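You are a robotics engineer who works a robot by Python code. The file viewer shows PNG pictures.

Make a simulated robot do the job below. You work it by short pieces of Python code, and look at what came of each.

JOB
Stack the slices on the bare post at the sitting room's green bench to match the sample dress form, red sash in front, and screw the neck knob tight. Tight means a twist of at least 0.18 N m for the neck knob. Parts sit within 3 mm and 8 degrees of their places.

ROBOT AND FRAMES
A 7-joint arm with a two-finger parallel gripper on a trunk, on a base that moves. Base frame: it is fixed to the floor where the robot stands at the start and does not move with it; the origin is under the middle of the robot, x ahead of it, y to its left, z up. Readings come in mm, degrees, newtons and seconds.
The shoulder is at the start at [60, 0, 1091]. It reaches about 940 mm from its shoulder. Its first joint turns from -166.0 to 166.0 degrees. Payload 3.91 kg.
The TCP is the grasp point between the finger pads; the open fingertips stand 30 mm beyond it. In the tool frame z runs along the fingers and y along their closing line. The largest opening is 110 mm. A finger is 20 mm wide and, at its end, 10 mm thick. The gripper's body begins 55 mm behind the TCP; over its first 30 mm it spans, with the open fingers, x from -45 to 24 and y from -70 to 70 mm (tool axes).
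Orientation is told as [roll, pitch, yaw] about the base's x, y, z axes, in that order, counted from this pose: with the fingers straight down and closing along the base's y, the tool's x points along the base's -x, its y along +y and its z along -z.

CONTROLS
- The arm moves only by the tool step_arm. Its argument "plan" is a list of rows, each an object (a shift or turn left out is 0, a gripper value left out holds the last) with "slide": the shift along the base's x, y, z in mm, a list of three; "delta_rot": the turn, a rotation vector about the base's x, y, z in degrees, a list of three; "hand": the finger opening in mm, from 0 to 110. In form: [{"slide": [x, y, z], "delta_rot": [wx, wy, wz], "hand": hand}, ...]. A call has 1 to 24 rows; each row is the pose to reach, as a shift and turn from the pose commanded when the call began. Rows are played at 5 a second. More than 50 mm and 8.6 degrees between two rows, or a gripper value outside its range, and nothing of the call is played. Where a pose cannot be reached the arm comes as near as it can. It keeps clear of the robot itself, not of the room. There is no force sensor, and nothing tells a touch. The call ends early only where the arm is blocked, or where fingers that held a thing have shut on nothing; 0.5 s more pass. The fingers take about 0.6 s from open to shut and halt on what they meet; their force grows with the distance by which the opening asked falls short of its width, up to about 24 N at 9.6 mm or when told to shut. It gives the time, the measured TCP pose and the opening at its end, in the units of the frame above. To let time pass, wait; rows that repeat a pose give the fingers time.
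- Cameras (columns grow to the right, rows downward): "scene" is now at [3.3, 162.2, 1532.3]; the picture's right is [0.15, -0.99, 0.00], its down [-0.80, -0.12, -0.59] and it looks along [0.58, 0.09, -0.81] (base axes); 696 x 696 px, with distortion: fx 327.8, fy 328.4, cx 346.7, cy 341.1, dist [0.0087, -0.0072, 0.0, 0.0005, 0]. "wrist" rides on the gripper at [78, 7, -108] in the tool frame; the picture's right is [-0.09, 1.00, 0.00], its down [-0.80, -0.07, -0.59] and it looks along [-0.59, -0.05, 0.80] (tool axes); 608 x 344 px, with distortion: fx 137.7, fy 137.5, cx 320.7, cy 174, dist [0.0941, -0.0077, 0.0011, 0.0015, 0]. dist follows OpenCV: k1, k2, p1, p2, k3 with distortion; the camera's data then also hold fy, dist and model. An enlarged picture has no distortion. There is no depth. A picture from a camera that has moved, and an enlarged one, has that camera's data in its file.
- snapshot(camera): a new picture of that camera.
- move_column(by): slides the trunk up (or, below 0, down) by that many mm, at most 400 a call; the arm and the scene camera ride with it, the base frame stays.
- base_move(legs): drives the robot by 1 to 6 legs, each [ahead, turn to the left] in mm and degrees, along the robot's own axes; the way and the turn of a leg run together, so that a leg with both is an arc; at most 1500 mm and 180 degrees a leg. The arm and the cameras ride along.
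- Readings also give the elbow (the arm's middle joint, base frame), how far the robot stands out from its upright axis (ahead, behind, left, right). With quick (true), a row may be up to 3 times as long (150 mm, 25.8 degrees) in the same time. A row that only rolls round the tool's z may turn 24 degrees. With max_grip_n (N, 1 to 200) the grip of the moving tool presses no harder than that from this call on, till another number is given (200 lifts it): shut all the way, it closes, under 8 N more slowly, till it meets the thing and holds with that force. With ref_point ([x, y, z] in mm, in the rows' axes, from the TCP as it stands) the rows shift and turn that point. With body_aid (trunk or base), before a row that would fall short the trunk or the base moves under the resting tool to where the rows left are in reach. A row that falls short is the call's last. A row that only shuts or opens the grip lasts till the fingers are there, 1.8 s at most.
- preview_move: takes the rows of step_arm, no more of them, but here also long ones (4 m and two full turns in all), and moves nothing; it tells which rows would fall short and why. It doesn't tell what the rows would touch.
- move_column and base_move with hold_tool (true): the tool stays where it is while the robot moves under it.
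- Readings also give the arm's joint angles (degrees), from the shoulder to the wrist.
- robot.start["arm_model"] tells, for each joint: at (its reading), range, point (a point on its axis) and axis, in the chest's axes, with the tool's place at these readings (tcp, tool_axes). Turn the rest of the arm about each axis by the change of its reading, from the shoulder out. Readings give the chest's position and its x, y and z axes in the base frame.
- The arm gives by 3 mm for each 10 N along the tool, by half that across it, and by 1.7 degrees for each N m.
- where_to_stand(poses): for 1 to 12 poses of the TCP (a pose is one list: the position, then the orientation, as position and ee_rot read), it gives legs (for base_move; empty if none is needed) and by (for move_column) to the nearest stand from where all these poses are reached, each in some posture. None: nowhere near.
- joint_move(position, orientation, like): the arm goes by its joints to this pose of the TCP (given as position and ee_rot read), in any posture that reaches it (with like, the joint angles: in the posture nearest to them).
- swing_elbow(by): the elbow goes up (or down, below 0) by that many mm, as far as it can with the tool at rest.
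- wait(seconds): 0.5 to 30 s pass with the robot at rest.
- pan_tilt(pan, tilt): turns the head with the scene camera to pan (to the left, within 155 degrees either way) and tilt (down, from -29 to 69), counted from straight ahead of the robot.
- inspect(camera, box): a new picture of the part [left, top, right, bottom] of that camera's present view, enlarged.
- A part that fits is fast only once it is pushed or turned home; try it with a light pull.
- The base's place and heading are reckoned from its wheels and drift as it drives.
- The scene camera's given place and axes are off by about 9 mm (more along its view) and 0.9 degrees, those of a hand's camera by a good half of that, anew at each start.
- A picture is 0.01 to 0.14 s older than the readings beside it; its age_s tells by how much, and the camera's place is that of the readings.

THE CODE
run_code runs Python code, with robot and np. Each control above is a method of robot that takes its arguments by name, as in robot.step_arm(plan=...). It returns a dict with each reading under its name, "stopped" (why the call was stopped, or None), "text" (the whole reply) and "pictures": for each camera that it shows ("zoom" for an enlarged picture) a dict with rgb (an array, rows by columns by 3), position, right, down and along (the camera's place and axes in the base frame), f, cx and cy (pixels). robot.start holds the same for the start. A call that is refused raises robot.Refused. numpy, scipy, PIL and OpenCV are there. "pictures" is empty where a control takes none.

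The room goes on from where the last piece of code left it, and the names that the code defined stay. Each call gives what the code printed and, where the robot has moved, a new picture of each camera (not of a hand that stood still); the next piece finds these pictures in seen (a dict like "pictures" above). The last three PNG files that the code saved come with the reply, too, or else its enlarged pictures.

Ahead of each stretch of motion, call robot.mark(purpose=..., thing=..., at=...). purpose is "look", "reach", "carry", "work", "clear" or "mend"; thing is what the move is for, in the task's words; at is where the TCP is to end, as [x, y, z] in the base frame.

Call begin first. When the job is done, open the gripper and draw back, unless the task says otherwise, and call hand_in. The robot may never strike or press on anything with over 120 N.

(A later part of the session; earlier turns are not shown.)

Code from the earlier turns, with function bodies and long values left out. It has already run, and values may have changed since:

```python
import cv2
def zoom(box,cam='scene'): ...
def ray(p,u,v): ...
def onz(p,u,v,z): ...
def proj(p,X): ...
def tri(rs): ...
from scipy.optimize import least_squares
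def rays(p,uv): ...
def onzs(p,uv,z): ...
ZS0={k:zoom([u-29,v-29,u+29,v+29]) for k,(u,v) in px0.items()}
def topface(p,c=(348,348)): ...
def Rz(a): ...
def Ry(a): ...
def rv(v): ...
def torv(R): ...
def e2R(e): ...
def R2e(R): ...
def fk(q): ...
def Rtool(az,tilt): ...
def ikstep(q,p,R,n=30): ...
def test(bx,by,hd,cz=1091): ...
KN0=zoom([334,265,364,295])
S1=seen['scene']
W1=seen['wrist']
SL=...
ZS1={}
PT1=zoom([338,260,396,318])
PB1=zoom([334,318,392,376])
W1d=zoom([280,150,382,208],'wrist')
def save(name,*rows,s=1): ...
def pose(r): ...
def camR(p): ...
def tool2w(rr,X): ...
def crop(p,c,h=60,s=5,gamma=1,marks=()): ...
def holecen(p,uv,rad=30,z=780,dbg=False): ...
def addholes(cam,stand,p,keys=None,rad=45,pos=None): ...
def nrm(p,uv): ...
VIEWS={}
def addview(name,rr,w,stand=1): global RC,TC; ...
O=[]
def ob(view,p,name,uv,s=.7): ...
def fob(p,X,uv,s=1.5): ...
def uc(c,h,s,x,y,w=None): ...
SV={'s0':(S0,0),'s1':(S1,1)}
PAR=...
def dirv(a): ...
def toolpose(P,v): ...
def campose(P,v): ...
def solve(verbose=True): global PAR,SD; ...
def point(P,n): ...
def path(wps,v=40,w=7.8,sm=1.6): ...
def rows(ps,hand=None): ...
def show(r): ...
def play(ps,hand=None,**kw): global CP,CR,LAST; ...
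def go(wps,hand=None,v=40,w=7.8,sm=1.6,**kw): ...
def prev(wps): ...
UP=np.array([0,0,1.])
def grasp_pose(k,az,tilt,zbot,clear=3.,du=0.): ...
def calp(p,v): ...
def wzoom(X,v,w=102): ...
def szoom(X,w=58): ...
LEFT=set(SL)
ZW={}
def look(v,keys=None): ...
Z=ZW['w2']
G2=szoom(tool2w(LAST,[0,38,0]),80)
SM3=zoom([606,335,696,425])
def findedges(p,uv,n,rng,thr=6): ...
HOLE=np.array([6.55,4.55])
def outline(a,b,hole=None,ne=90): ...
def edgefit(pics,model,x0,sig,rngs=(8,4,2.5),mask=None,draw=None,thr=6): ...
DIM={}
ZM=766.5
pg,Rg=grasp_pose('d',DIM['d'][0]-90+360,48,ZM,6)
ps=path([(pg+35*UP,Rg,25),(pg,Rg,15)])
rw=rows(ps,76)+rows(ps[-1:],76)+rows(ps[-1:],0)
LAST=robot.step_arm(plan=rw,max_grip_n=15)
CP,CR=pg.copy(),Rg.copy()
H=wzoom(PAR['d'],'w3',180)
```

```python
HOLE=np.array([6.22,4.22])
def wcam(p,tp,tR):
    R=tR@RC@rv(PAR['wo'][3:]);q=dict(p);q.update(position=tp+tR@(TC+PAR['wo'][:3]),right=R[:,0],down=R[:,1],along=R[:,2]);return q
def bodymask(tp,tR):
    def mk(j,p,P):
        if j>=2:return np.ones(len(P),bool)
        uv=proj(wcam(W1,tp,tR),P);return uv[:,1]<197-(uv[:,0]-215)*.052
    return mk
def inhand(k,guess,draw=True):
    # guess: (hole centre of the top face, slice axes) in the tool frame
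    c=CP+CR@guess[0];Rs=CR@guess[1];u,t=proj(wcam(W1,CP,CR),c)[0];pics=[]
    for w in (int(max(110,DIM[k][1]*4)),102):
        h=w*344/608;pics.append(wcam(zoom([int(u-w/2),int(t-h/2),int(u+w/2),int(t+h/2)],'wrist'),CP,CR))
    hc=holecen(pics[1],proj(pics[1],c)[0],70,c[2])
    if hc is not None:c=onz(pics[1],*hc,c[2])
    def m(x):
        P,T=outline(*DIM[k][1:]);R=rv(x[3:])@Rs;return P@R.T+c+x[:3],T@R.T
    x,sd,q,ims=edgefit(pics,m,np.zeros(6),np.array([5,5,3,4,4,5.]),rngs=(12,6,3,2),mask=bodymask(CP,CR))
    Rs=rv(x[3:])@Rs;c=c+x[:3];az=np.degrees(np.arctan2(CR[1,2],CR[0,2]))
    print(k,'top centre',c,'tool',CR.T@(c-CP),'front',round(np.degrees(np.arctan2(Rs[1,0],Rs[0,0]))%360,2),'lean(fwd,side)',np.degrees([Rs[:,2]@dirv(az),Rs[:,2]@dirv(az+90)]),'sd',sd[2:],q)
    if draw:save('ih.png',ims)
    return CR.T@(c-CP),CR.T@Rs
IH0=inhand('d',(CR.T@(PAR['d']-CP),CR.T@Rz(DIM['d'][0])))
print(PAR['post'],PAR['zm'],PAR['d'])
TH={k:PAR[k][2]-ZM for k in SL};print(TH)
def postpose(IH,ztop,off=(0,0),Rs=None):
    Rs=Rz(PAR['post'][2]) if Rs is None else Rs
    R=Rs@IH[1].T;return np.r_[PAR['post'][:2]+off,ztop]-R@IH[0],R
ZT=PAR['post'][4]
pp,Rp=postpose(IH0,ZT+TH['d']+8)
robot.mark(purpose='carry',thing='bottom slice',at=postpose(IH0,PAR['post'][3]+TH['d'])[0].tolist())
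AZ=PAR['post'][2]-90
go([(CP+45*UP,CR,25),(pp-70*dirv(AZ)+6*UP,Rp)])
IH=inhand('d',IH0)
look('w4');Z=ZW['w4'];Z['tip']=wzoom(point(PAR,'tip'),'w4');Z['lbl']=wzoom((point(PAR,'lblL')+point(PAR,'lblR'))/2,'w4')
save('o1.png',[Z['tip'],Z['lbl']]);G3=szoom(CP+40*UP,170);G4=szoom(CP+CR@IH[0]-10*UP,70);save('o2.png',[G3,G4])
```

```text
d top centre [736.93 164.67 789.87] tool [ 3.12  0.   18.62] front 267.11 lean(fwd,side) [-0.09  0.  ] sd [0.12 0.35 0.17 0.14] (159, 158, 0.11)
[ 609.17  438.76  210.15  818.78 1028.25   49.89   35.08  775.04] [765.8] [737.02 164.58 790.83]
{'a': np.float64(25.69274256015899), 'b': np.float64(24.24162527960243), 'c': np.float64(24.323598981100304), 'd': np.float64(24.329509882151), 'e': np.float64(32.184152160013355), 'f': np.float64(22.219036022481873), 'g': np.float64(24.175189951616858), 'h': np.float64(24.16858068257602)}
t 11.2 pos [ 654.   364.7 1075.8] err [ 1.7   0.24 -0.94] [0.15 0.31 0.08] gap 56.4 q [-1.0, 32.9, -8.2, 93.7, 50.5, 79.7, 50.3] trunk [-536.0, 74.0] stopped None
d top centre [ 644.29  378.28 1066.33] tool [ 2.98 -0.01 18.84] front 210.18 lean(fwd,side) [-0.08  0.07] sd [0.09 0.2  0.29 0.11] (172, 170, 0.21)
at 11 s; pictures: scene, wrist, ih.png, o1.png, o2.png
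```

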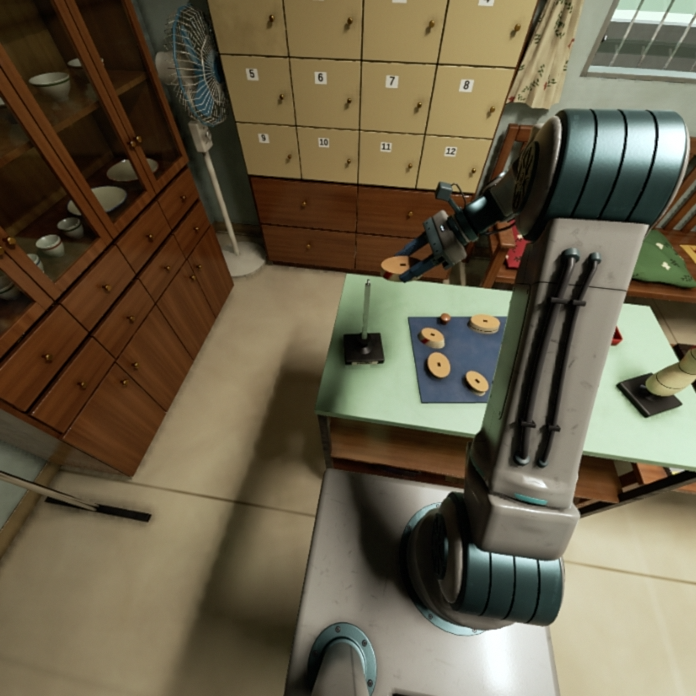

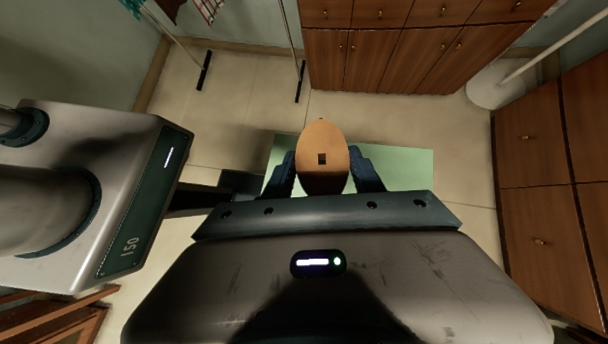

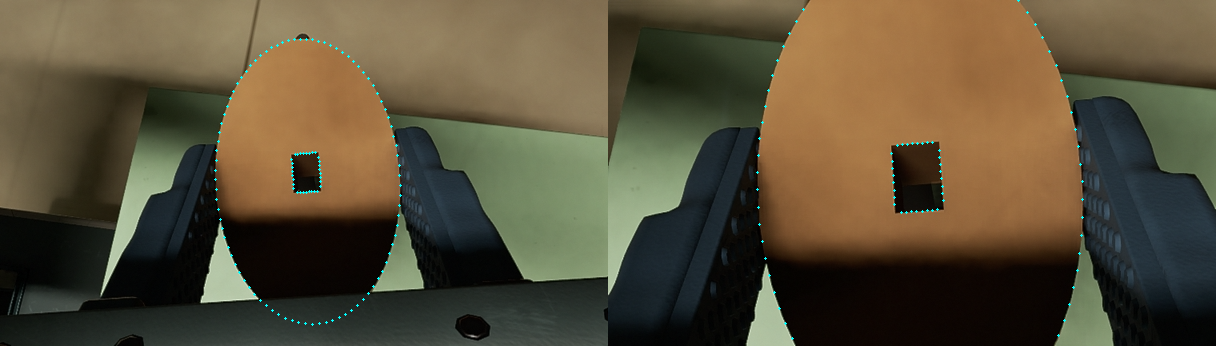

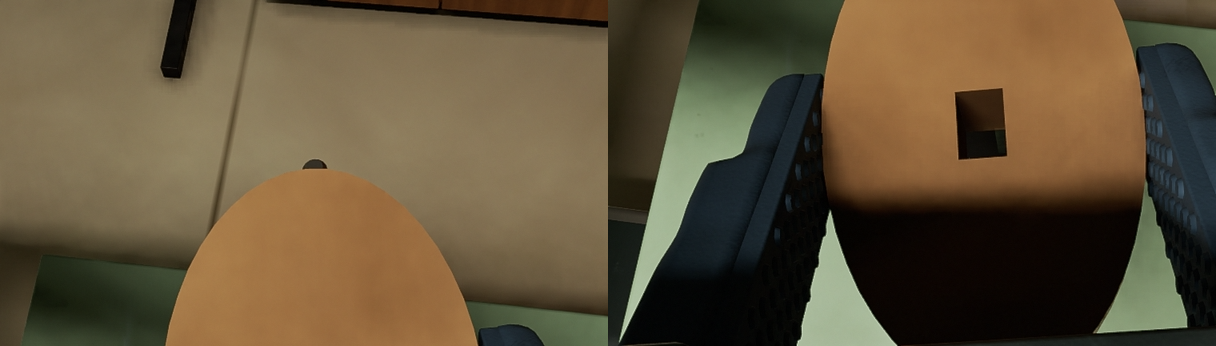

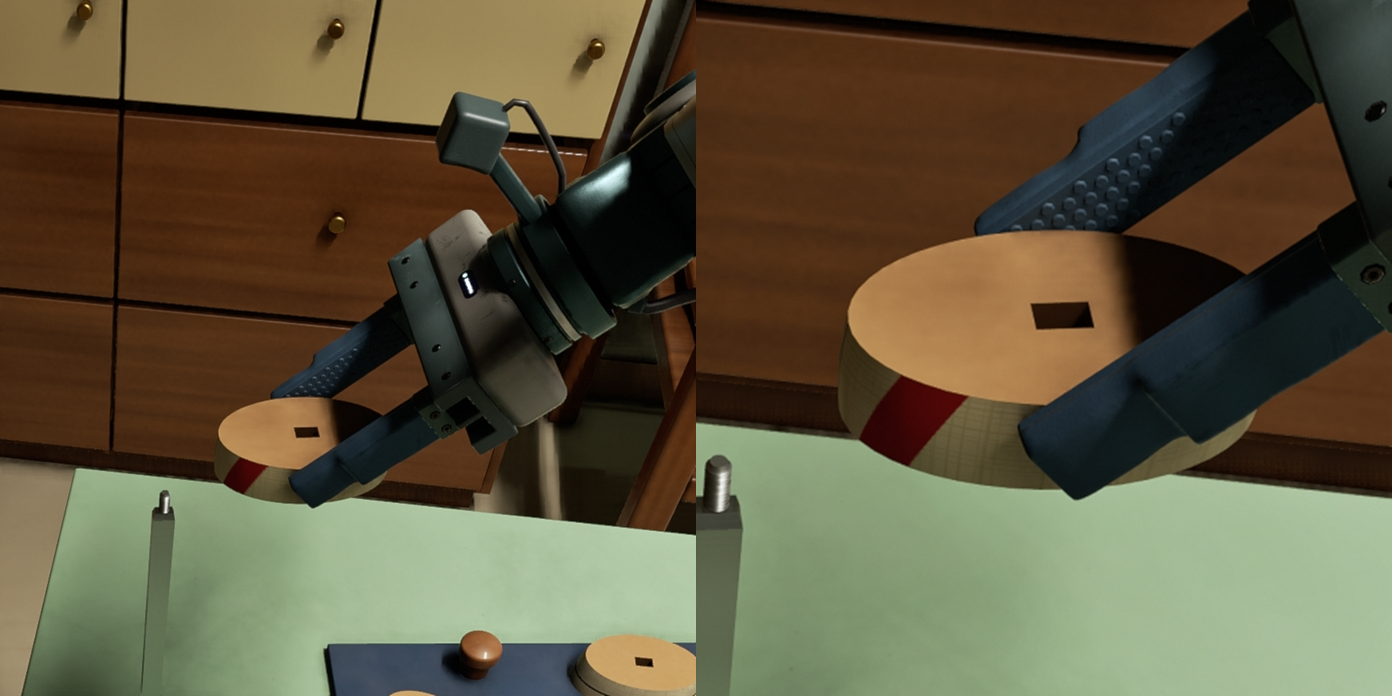

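```python
print(G4['position'],G4['along'].tolist(),S1['along'].tolist())
print('tip pred',proj(calp(Z['tip'],'w4'),point(PAR,'tip')),proj(calp(G4,'s1'),point(PAR,'tip')))
def scenefit(k,IH,pic):
    c=CP+CR@IH[0];Rs=CR@IH[1];p=calp(pic,'s1')
    hc=holecen(p,proj(p,c)[0],40,c[2])
    if hc is not None:c=onz(p,*hc,c[2])
    def m(x):
        P,T=outline(*DIM[k][1:]);R=rv(x[3:])@Rs;return P@R.T+c+x[:3],T@R.T
    x,sd,q,ims=edgefit([p],m,np.zeros(6),np.array([3,3,1,3,3,3.]),rngs=(12,6,3,2))
    Rs=rv(x[3:])@Rs;c=c+x[:3]
    print('scene: centre',c,'front',round(np.degrees(np.arctan2(Rs[1,0],Rs[0,0]))%360,2),'lean',np.degrees([Rs[:,2]@dirv(AZ),Rs[:,2]@dirv(AZ+90)]),sd[3:],q)
    return c,Rs,ims[0]
def tie(v,k,IH,pic):
    c,Rs,im=scenefit(k,IH,pic);n='x'+v;PAR[n]=c.copy()
    ob('s1',pic,n,proj(calp(pic,'s1'),c)[0],.7)
    cc=(RC@rv(PAR['wo'][3:])).T@(IH[0]-TC-PAR['wo'][:3]);O.append((v,n,cc[:2]/cc[2],.5/820));return im
IH=inhand('d',IH,False)
im=tie('w4','d',IH,G4)
save('o1.png',[crop(Z['tip'],(315,169),30,8,.7),crop(G4,(30,465),30,8,.8,proj(calp(G4,'s1'),point(PAR,'tip')))]);save('o2.png',[im])
```

```text
[  99.   240.4 1532.1] [0.5219, 0.2691, -0.8094] [0.5219, 0.2693, -0.8094]
tip pred [[307.19 171.58]] [[ 22.   461.81]]
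d top centre [ 644.23  378.41 1066.49] tool [ 3.19  0.   18.82] front 210.21 lean(fwd,side) [-0.08  0.18] sd [0.09 0.2  0.29 0.11] (173, 171, 0.2)
scene: centre [ 645.1   376.88 1066.53] front 210.32 lean [-0.25 -0.16] [0.27 0.22 0.69] (91, 91, 0.05)
at 11 s; pictures: o1.png, o2.png
```

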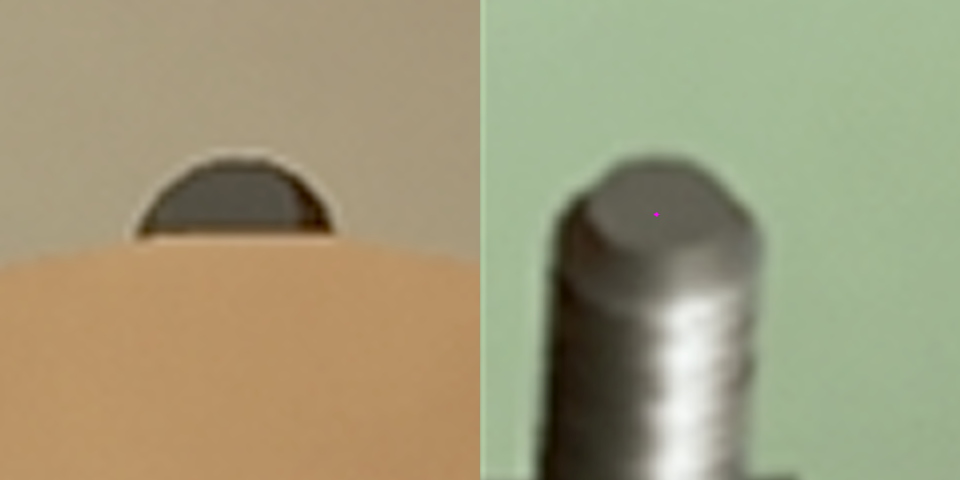

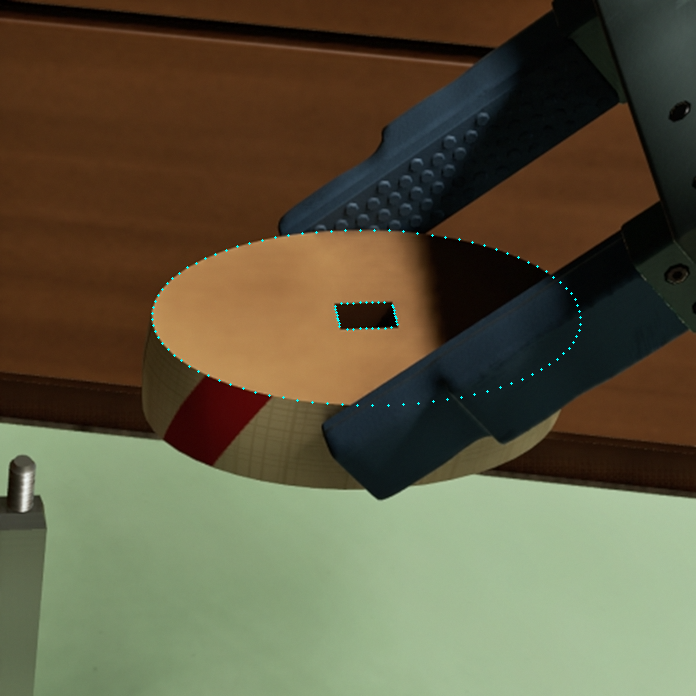

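```python
del O[-2:]
def scal(p):
    R=camR(p);c=p['position']+R@PAR['so'][:3];R=R@rv(PAR['so'][3:]);q=dict(p);q.update(position=c,right=R[:,0],down=R[:,1],along=R[:,2]);return q
_calp=calp
def calp(p,v): return scal(p) if (v in SV and v!='s0') else _calp(p,v)
def tie(v,k,IH,pic):
    c,Rs,im=scenefit(k,IH,pic);n='x'+v;PAR[n]=c.copy();SV['s'+v]=(pic,1)
    ob('s'+v,pic,n,proj(scal(pic),c)[0],.7)
    cc=(RC@rv(PAR['wo'][3:])).T@(IH[0]-TC-PAR['wo'][:3]);O.append((v,n,cc[:2]/cc[2],.5/820));return im
tie('w4','d',IH,G4)
ob('sw4',G4,'tip',uc((30,465),30,8,659,205));ob('w4',Z['tip'],'tip',(312.8,168.4),1)
solve()
IH=inhand('d',IH,False)
tp,tR=toolpose(PAR,'w4');print('tool est - cmd',tp-CP,torv(tR@CR.T),'hole',tp+tR@IH[0],PAR['xw4'])
for v in ('w2','w3'):a,b=toolpose(PAR,v);print(v,a-VIEWS[v]['cmd'][0],torv(b@VIEWS[v]['cmd'][1].T))
q=scal(PT1);tip=point(PAR,'tip');F=dirv(PAR['post'][2])
def onplane(p,uv,X,n):
    d=rays(p,uv);return p['position']+d*(((X-p['position'])@n)/(d@n))[:,None]
print((onplane(q,[(327,316),(390,314),(334,294),(385,292)],tip+3.7*F,F)-tip)@Rz(PAR['post'][2]))
print((onplane(q,[(344,260),(376.5,260),(359,287)],tip,F)-tip)@Rz(PAR['post'][2]))
```

```text
scene: centre [ 645.01  377.08 1066.36] front 210.29 lean [-0.24 -0.14] [0.27 0.23 0.69] (91, 91, 0.02)
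cost 31.2 n 201 cam in tool [  75.76    6.14 -107.61]
wo [-1.12 -0.35  0.88  0.14 -0.24  0.1 ] +- [0.3  0.21 0.3  0.09 0.05 0.08]
so [5.03 4.34 5.98 1.11 0.3  0.15] +- [0.97 0.89 1.03 0.04 0.06 0.07]
st [ 0.74  1.29 -0.13] +- [0.46 0.55 0.02]
zm [765.51] +- [0.58]
post [ 609.77  439.74  210.08  818.5  1028.31   50.1    35.14  774.79] +- [0.41 0.42 0.16 0.54 0.48 0.23 0.09 0.6 ]
a [860.13  38.5  792.09] +- [0.98 0.39 0.93]
b [848.53 156.39 790.5 ] +- [0.69 0.34 0.75]
c [728.32 278.38 790.53] +- [0.33 0.29 0.54]
d [737.32 164.79 790.56] +- [0.28 0.26 0.51]
e [732.11  53.8  798.46] +- [0.33 0.3  0.51]
f [781.63 -17.41 788.49] +- [0.42 0.38 0.56]
g [639.24 231.57 790.4 ] +- [0.29 0.27 0.49]
h [635.27 128.74 790.43] +- [0.32 0.27 0.47]
xw4 [ 645.73  378.08 1066.39] +- [0.34 0.36 0.54]
fing [ 0.28 -1.21  0.71  0.64 -0.56 -1.24 -0.82  0.25  0.08 -1.71  0.99  2.28 -1.38 -0.05]
d top centre [ 644.38  378.17 1066.51] tool [ 3.02  0.01 18.61] front 210.11 lean(fwd,side) [-0.12  0.06] sd [0.09 0.2  0.29 0.11] (173, 172, 0.03)
tool est - cmd [ 1.36  0.01 -0.5 ] [0.17 0.32 0.08] hole [ 645.66  378.19 1066.09] [ 645.73  378.08 1066.39]
w2 [ 0.45  0.85 -0.83] [-0.14 -0.07 -0.01]
w3 [0.34 0.76 0.55] [-0.19  0.02 -0.19]
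[[  3.7   -5.99 -16.68]
 [  3.7    5.86 -16.75]
 [  3.7   -4.94 -11.16]
 [  3.7    4.59 -11.12]]
[[  0.    -2.99  -6.19]
 [  0.     3.08  -6.48]
 [  0.     0.18 -13.1 ]]
at 11 s; pictures: 091_zoom.png, 092_zoom.png
```

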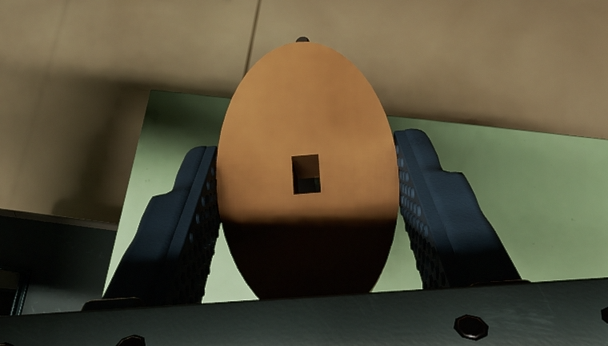

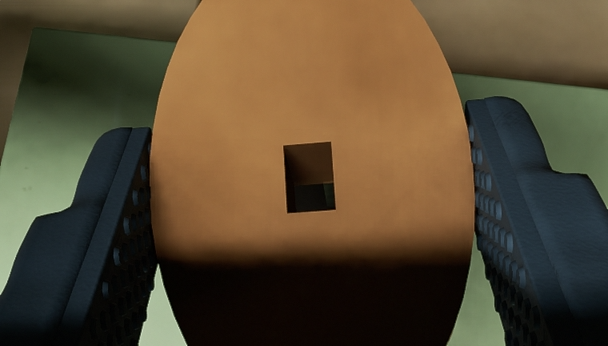

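```python
ZT=PAR['post'][4];AZ=PAR['post'][2]-90;ZM=766.
TH={k:PAR[k][2]-ZM for k in SL}
EP=tp-CP;ER=tR@CR.T
def cmdpost(IH,ztop,off=(0,0)):
    p,R=postpose(IH,ztop,off);return p-EP,ER.T@R
a=cmdpost(IH,ZT+TH['d']+10);b=cmdpost(IH,ZT+TH['d']-6)
go([(*a,25),(*b,6)],sm=1.2)
def atpost(v,k,IH):
    IH=inhand(k,IH,False);look(v,[]);G=szoom(CP+CR@IH[0]-20*UP,64);tie(v,k,IH,G)
    h=wzoom(CP+CR@IH[0],v);ZW[v].update(h=h,G=G)
    return IH,G,h
IH,G,h=atpost('w5','d',IH);solve(False)
def report(v,k,IH):
    tp,tR=toolpose(PAR,v);Rp=Rz(PAR['post'][2]);Rs=tR@IH[1];c=PAR['x'+v]
    print('err',tp-CP,torv(tR@CR.T),'| top (front,right,z rel tip)',(c-point(PAR,'tip'))@Rp,'bottom',(c-TH[k]*Rs[:,2]-point(PAR,'tip'))@Rp,'rot',torv(Rp.T@Rs))
def circ(c,r,n=16):return np.array([c+r*dirv(a) for a in np.arange(n)*360/n])
report('w5','d',IH)
q=calp(h,'w5');save('o1.png',[G,crop(h,proj(q,PAR['xw5'])[0],58,6,.55,proj(q,circ(point(PAR,'tip'),2.1)))])
```

```text
t 12.8 pos [ 615.3  426.2 1057. ] err [-1.02  0.16 -0.63] [ 0.13 -0.01  0.25] gap 56.4 q [-6.7, 32.0, -5.3, 98.7, 53.6, 71.1, 51.7] trunk [-536.0, 74.0] stopped None
d top centre [ 608.48  439.72 1047.24] tool [ 2.99  0.   18.64] front 209.97 lean(fwd,side) [0.27 0.22] sd [0.09 0.2  0.3  0.11] (171, 169, 0.23)

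scene: centre [ 608.25  438.92 1047.53] front 210.38 lean [0.2  0.28] [0.35 0.25 0.79] (88, 87, 0.07)
err [-0.28  0.16 -0.92] [0.16 0.01 0.18] | top (front,right,z rel tip) [ 1.67 -0.12 19.24] bottom [ 1.55 -0.06 -5.32] rot [0.13 0.29 0.08]
at 13 s; pictures: scene, wrist, o1.png
```

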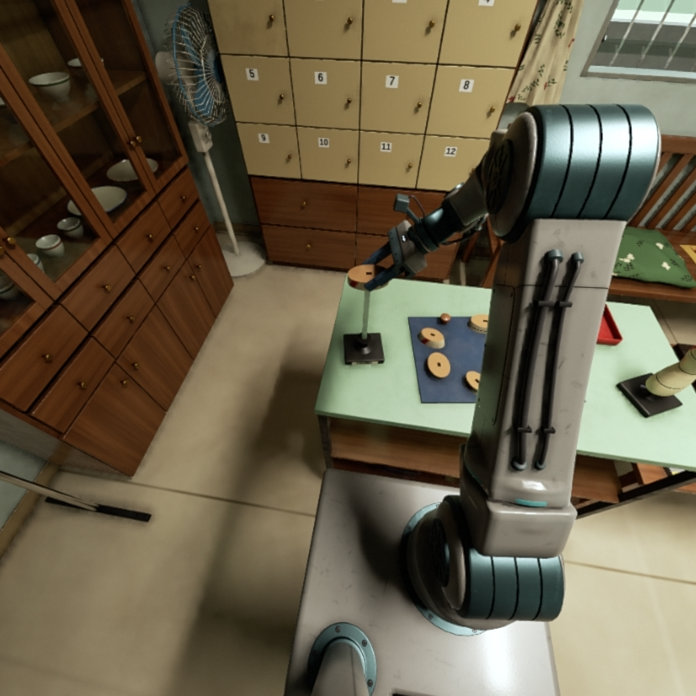

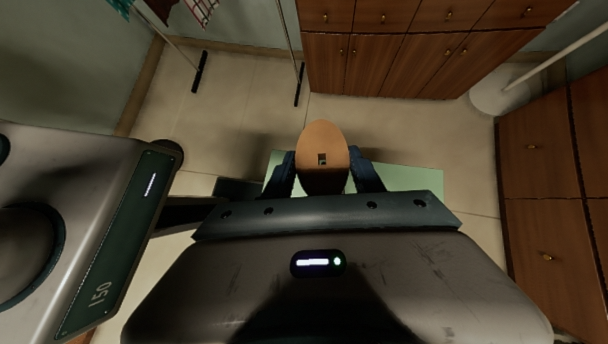

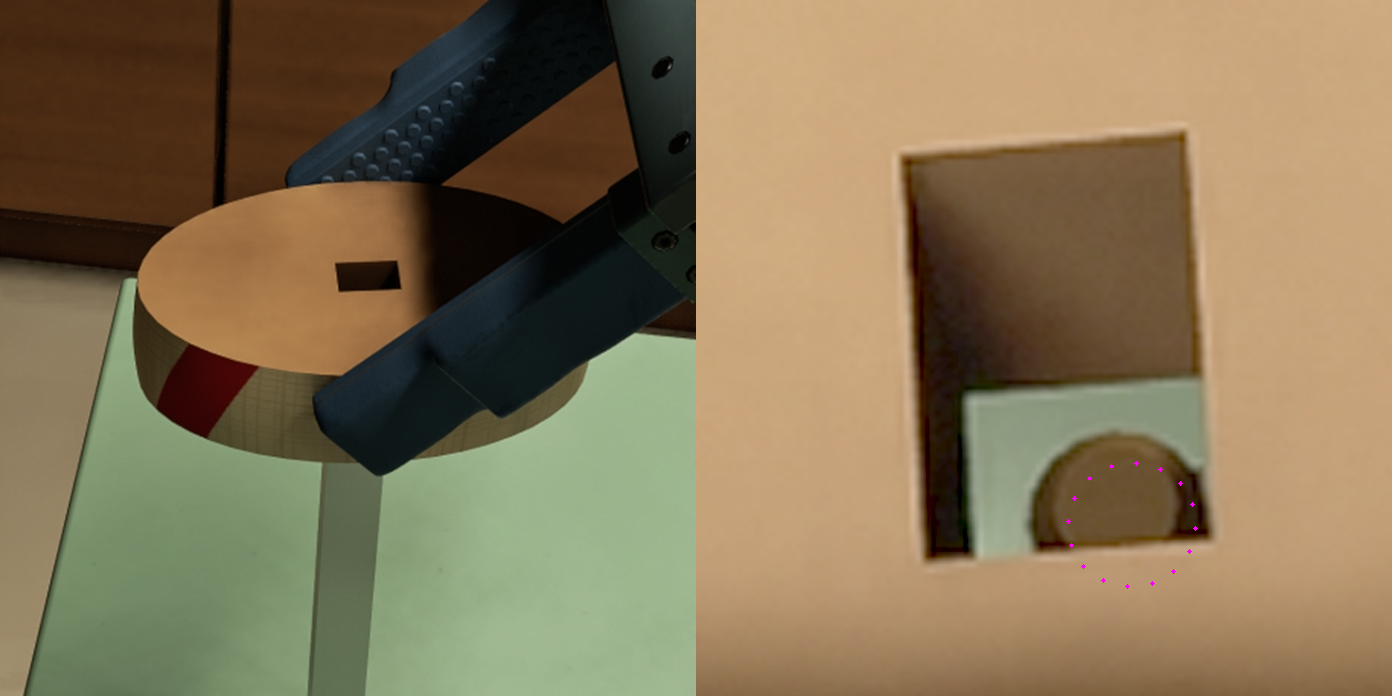

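```python
c5=proj(q,PAR['xw5'])[0]
ob('w5',h,'tip',uc(c5,58,6,1115,503),.7);solve(False);report('w5','d',IH);print(PAR['post'])
def offs(v,k,IH):
    tp,tR=toolpose(PAR,v);Rs=tR@IH[1];return PAR['x'+v]-TH[k]/2*Rs[:,2]-point(PAR,'tip')
o=offs('w5','d',IH);print(o)
p1=CP-np.r_[o[:2],2]
go([(p1,CR,2),(p1-22*UP,CR,5)],sm=1)
IH,G,h=atpost('w6','d',IH);solve(False);report('w6','d',IH)
q=calp(h,'w6');c5=proj(q,PAR['xw6'])[0];save('o1.png',[G,crop(h,c5,58,6,.55,proj(q,circ(point(PAR,'tip'),2.1)))])
```

```text
err [ 0.04  0.08 -0.95] [0.15 0.   0.18] | top (front,right,z rel tip) [ 1.17  0.18 18.67] bottom [ 1.04  0.24 -5.89] rot [0.14 0.29 0.  ]
[ 609.3   440.18  210.14  818.32 1028.48   50.17   35.2   774.49]
[-0.85 -0.74  6.39]
t 14.6 pos [ 617.4  428.  1032.5] err [ 0.23  1.22 -1.13] [0.15 0.16 0.3 ] gap 56.4 q [-6.4, 34.1, -4.9, 99.3, 54.4, 69.3, 49.4] trunk [-536.0, 74.0] stopped None
d top centre [ 609.38  440.41 1023.4 ] tool [ 3.07  0.03 18.49] front 210.0 lean(fwd,side) [0.29 0.4 ] sd [0.09 0.2  0.3  0.11] (171, 169, 0.18)

scene: centre [ 608.55  439.93 1024.52] front 210.08 lean [0.43 0.36] [0.38 0.28 0.83] (87, 83, 0.23)
err [ 0.44  0.53 -0.95] [0.12 0.09 0.27] | top (front,right,z rel tip) [-0.68 -0.01 -5.26] bottom [ -0.84   0.05 -29.83] rot [0.14 0.38 0.14]
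at 15 s; pictures: scene, wrist, o1.png
```

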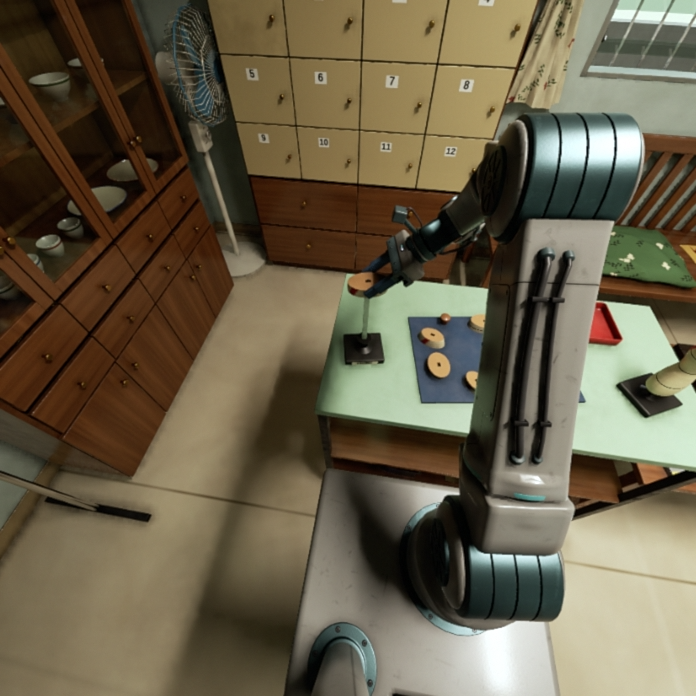

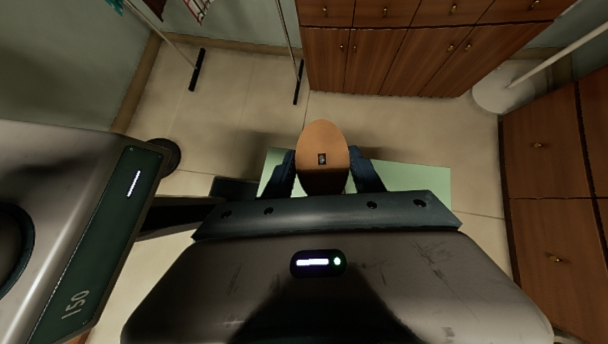

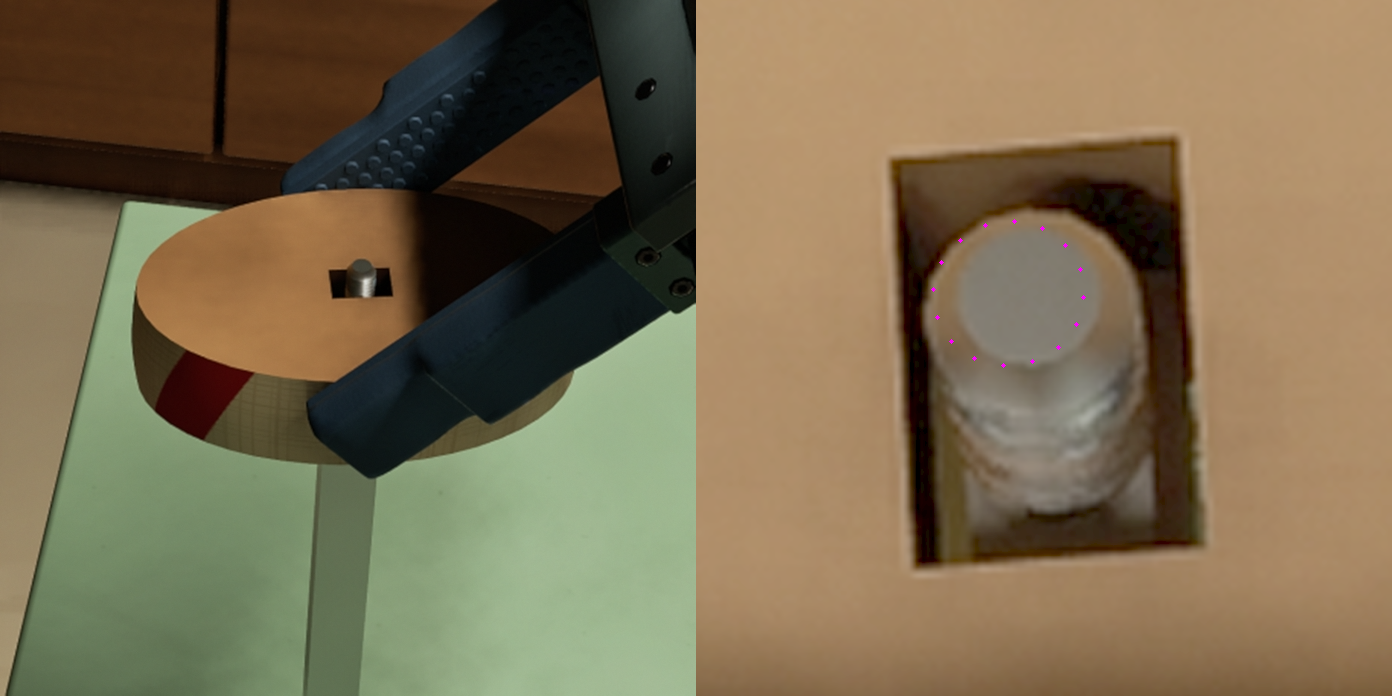

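```python
ob('w6',h,'tip',uc(c5,58,6,1030,293),.7);ob('sw6',G,'tip',(361.7,265.5),1);solve(False);report('w6','d',IH);print(PAR['post'])
CMD_TOP=(CP.copy(),CR.copy(),IH)
go([(CP-90*UP+.2*F,CR,12)])
def standcheck():
    z=zoom([334,318,392,376]);q=scal(z)
    a=proj(q,[point(PAR,'lblL'),point(PAR,'lblR')]);a0=proj(scal(PB1),[point(PAR,'lblL'),point(PAR,'lblR')]);out=[]
    for i in range(2):
        g0=cv2.getRectSubPix(cv2.cvtColor(PB1['rgb'],cv2.COLOR_RGB2GRAY),(50,40),tuple(a0[i]+[0,10])).astype(np.float32);g1=cv2.getRectSubPix(cv2.cvtColor(z['rgb'],cv2.COLOR_RGB2GRAY),(110,100),tuple(a[i]+[0,10])).astype(np.float32)
        m=cv2.resize(cv2.matchTemplate(g1,g0,cv2.TM_CCOEFF_NORMED),None,fx=5,fy=5,interpolation=cv2.INTER_CUBIC);_,mx,_,l=cv2.minMaxLoc(m);out.append((((np.array(l)-2)/5-30).round(1).tolist(),round(mx,2)))
    print('stand shift px',out);return z
IH,G,h=atpost('w7','d',IH);solve(False);report('w7','d',IH);z=standcheck()
save('o1.png',[G,z])
```

```text
err [ 0.13  0.39 -0.92] [0.12 0.09 0.27] | top (front,right,z rel tip) [-0.15  0.01 -4.85] bottom [ -0.32   0.07 -29.41] rot [0.14 0.38 0.18]
[ 609.46  440.49  210.1   818.27 1028.55   50.22   35.22  774.44]
t 16.8 pos [616.6 426.6 943.6] err [-0.4  -0.08 -0.03] [0.22 0.04 0.25] gap 56.4 q [-4.8, 43.3, -2.9, 100.7, 58.0, 62.8, 40.3] trunk [-536.0, 74.0] stopped None
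d top centre [608.92 440.28 934.01] tool [ 3.6  -0.24 18.16] front 210.66 lean(fwd,side) [1.35 2.95] sd [0.16 0.43 0.54 0.17] (115, 105, 0.21)

scene: centre [608.59 440.09 934.54] front 210.04 lean [0.29 0.36] [0.61 0.46 1.25] (69, 64, 0.18)
err [-0.4   0.08 -0.48] [0.23 0.06 0.24] | top (front,right,z rel tip) [  0.92  -0.09 -94.05] bottom [  -0.37    0.39 -118.58] rot [1.14 3.   0.76]
stand shift px [([-0.4, 0.0], 1.0), ([-0.2, 0.0], 1.0)]
at 17 s; pictures: scene, wrist, o1.png
```

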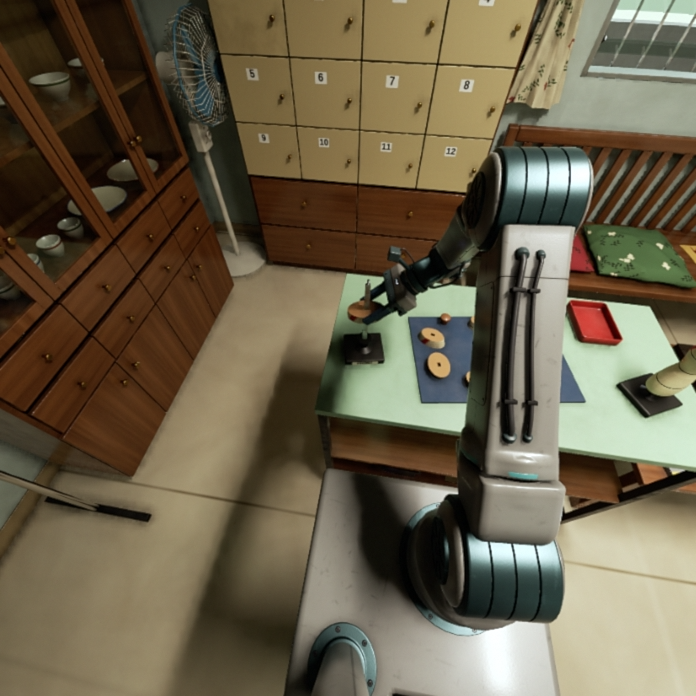

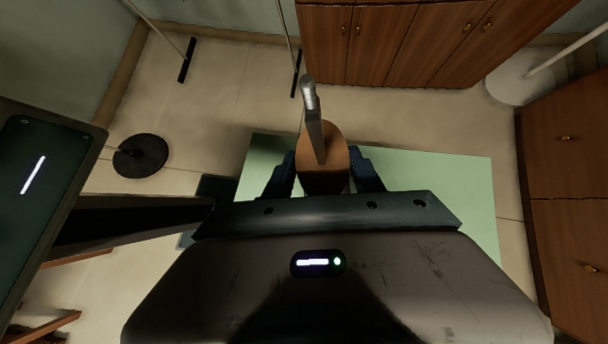

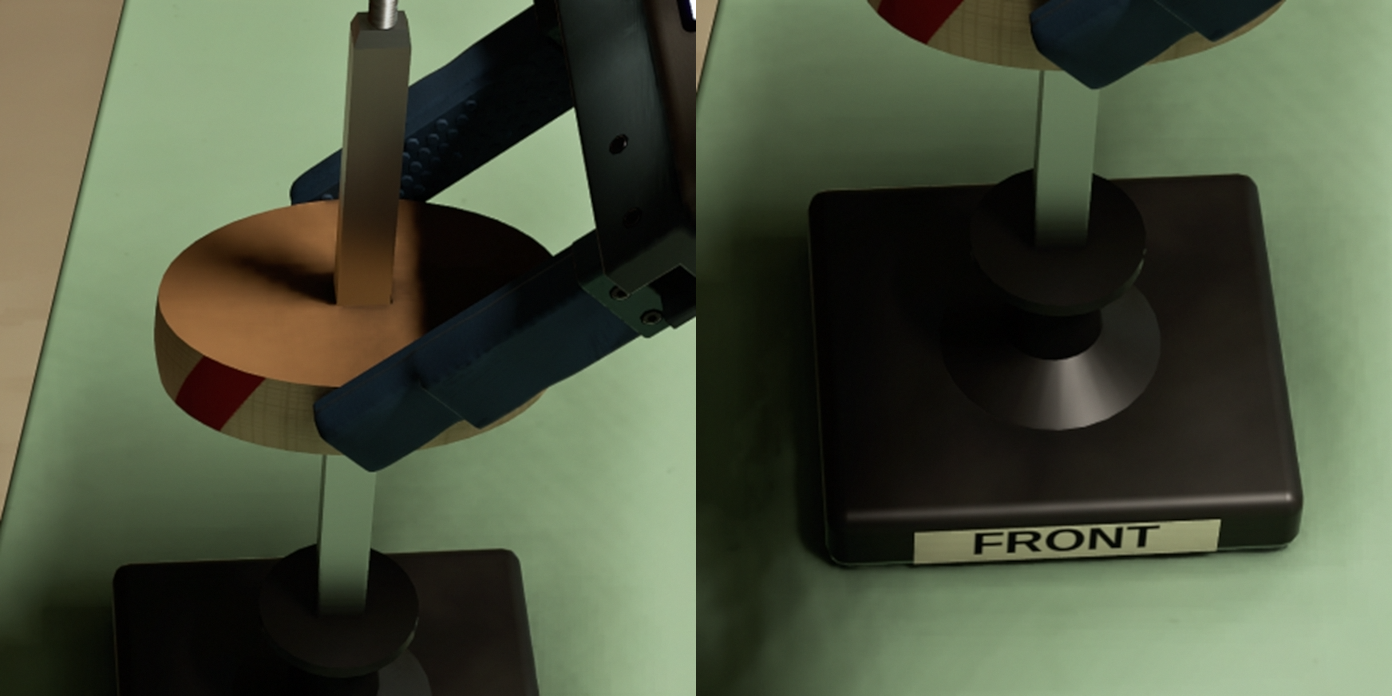

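```python
O[:]=[o for o in O if o[1]!='xw7'];del PAR['xw7'];IH=CMD_TOP[2]
go([(CP-82*UP,CR,14),(CP-91.6*UP,CR,5)])
G=szoom(CP+CR@IH[0]-20*UP,64);c,Rs,im=scenefit('d',IH,G);z=standcheck();ZTOP={'d':c[2]}
KN1=szoom([820,262,780]);save('o1.png',[im,KN1])
```

```text
t 18.8 pos [616.8 426.7 853.1] err [-0.2   0.02  1.07] [0.22 0.04 0.25] gap 56.4 q [-4.1, 54.0, -1.9, 98.7, 62.1, 58.0, 31.9] trunk [-536.0, 74.0] stopped None
scene: centre [607.26 439.6  845.52] front 211.26 lean [-0.47  0.29] [0.74 0.63 1.27] (75, 70, 0.17)
stand shift px [([0.2, -0.2], 1.0), ([0.4, -0.2], 1.0)]
at 19 s; pictures: scene, wrist, o1.png
```

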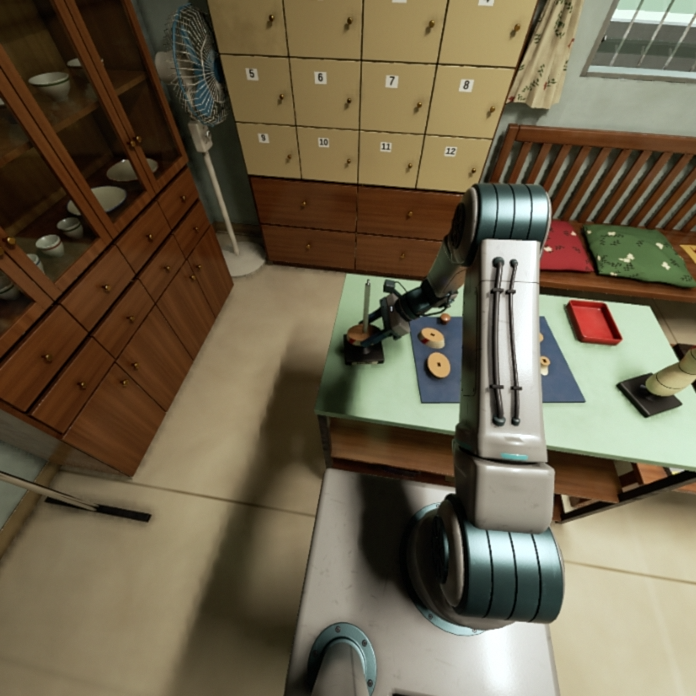

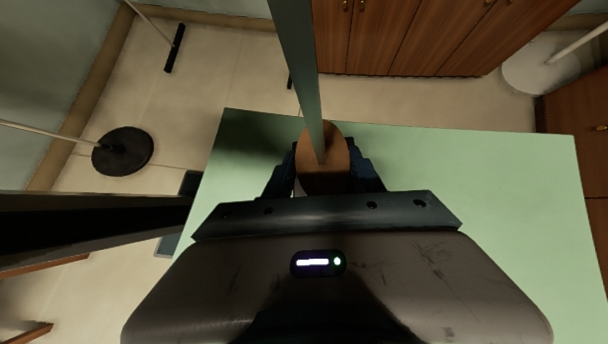

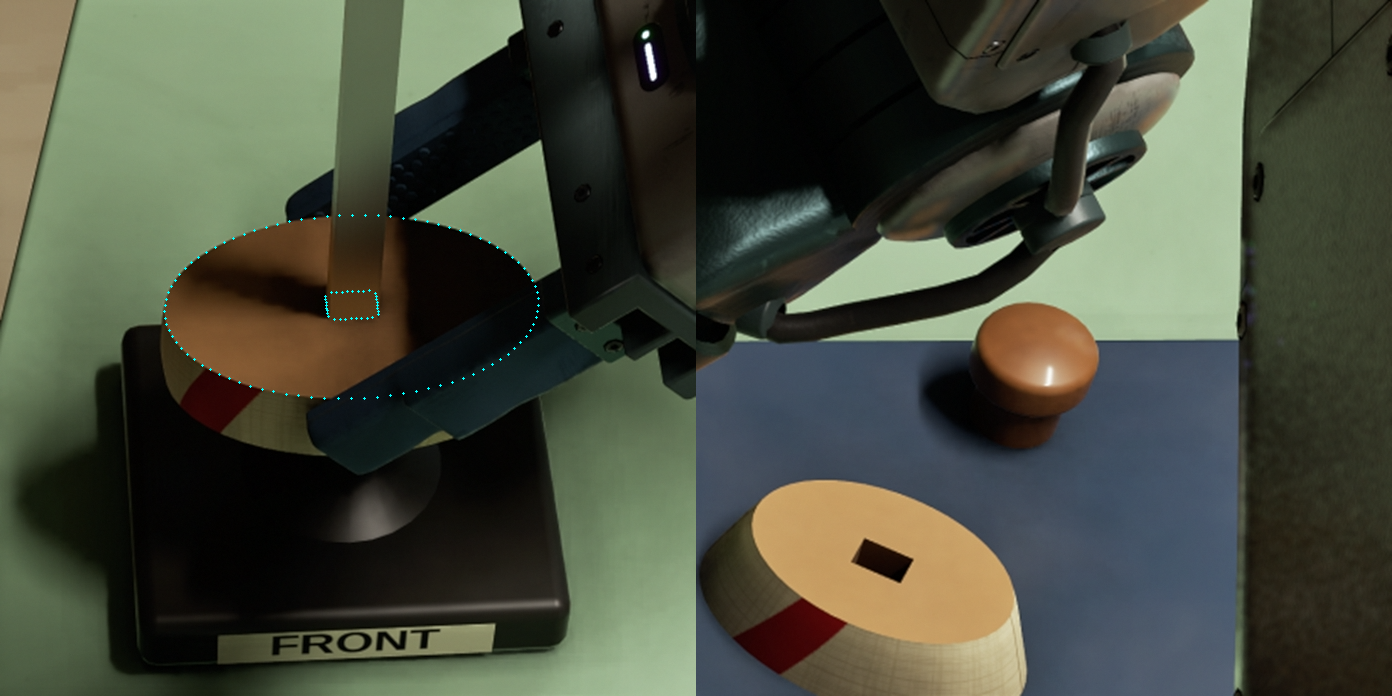

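```python
def stacktop(k,z0):
    G=szoom(np.r_[PAR['post'][:2],z0-10],70);p=scal(G)
    def m(x):
        P,T=outline(*DIM[k][1:]);P=P[:90];T=T[:90];R=Rz(PAR['post'][2]+x[2]);return P@R.T+np.r_[PAR['post'][:2],z0+x[0]]+x[1]*dirv(AZ),T@R.T
    x,sd,q,ims=edgefit([p],m,np.zeros(3),np.array([5,1,1.]),rngs=(10,5,3,2));ZTOP[k]=z0+x[0];print('stack top',k,round(z0+x[0],2),x,q);return ims[0]
stacktop('d',843)
q=scal(KN1);q0=calp(KN0,'s0')
print('stem near bottom',onzs(q,[(1024-696,448.5)],766),onzs(q0,[(352,448)],766))
print(tri([ray(q,1035-696,349),ray(q0,348,325)]))
kb=onz(q,1024-696,448.5,766);dv=kb-q['position'];dv[2]=0;dv/=np.linalg.norm(dv);kc=kb+10*dv;print(kc)
ims=[]
for p in (q,q0,calp(W1d,'w1')):
    mk=np.vstack([circ(kc,10),circ(kc+19*UP,16.5),circ(kc+28*UP,16.5),[kc+33*UP]])
    ims.append(crop(p,proj(p,kc+15*UP)[0],*((100,3) if p['f']>1500 else (50,6)),.6,proj(p,mk)))
save('o1.png',ims)
ORD='dbchgaef';BOT={k:DIM[ORD[i-1]][1:] for i,k in enumerate(ORD) if i}
ims=[]
for k in ORD[1:]:
    p=scal(ZS1[k]);P,_=outline(*BOT[k]);P=P[:90]@Rz(DIM[k][0]).T+np.r_[PAR[k][:2],ZM];ims.append(crop(p,proj(p,PAR[k]-10*UP)[0],200,1,.6,proj(p,P[::3])))
save('o2.png',ims[:4],ims[4:]+ims[-1:])
```

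```text
stack top d 842.9 [-0.1   0.34  1.02] (61, 58, 0.31)
stem near bottom [[799.65 259.48 766.  ]] [[798.21 262.72 766.  ]]
(array([808.81, 265.5 , 791.55]), [np.float64(0.2605312185065105), np.float64(0.26053121850670385)])
[809.65 259.82 766.  ]
at 19 s; pictures: o1.png, o2.png
```

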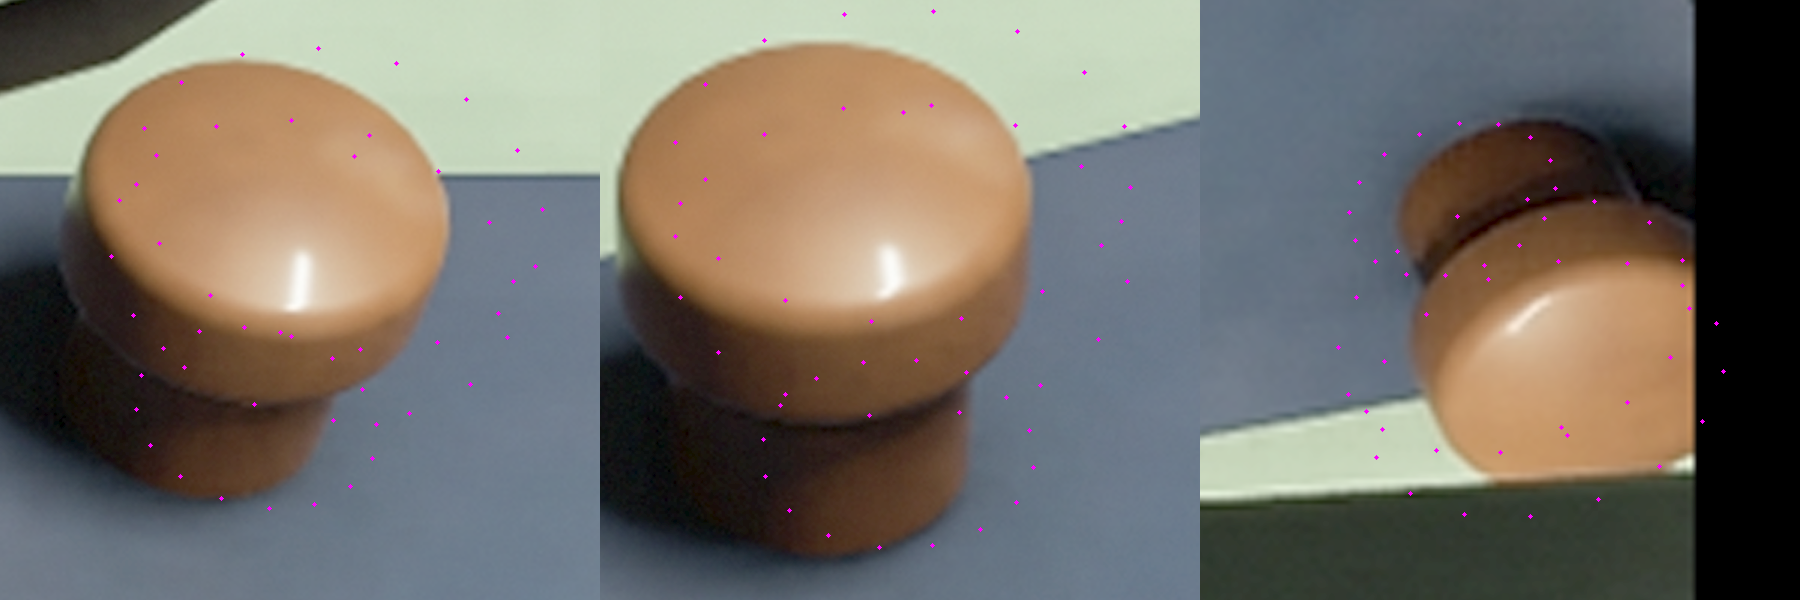

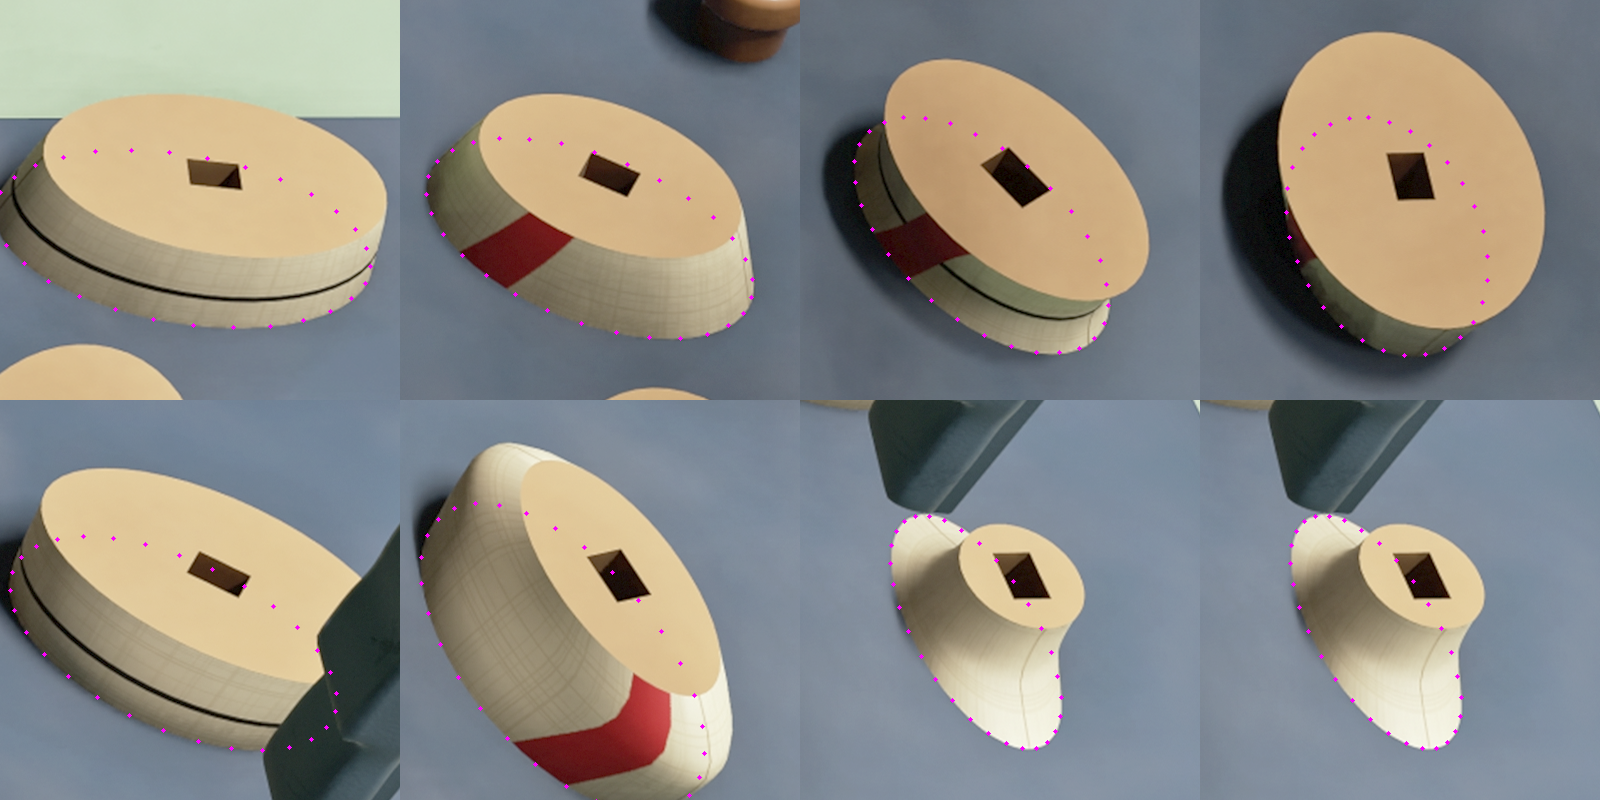

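```python
PAR_KN=np.array([808.5,265.3,766.])
def release(hand,back=62,up=22):
    global CP,CR,LAST
    tgt=CP-back*dirv(AZ)+up*UP
    robot.mark(purpose='clear',thing=NAME[CUR],at=tgt.tolist())
    ps=path([(tgt,CR,30)],sm=1.2)
    play([(CP.copy(),CR.copy())]+ps,hand)
NAME=dict(d='bottom slice',b='hip slice',c='slice above the hip',h='waist slice',g='slice above the waist',a='bust slice',e='shoulder slice',f='neck slice');CUR='d'
pg,Rg=grasp_pose('b',DIM['b'][0]-90,45,ZM,3)
wp=[(np.array([745,275,885.]),Rtool(204,28)),(pg+55*UP,Rg)]
prev([(CP-62*dirv(AZ)+22*UP,CR)]+wp+[(pg,Rg)])
```

```text
every row is in reach
at 19 s; pictures: scene, wrist
```

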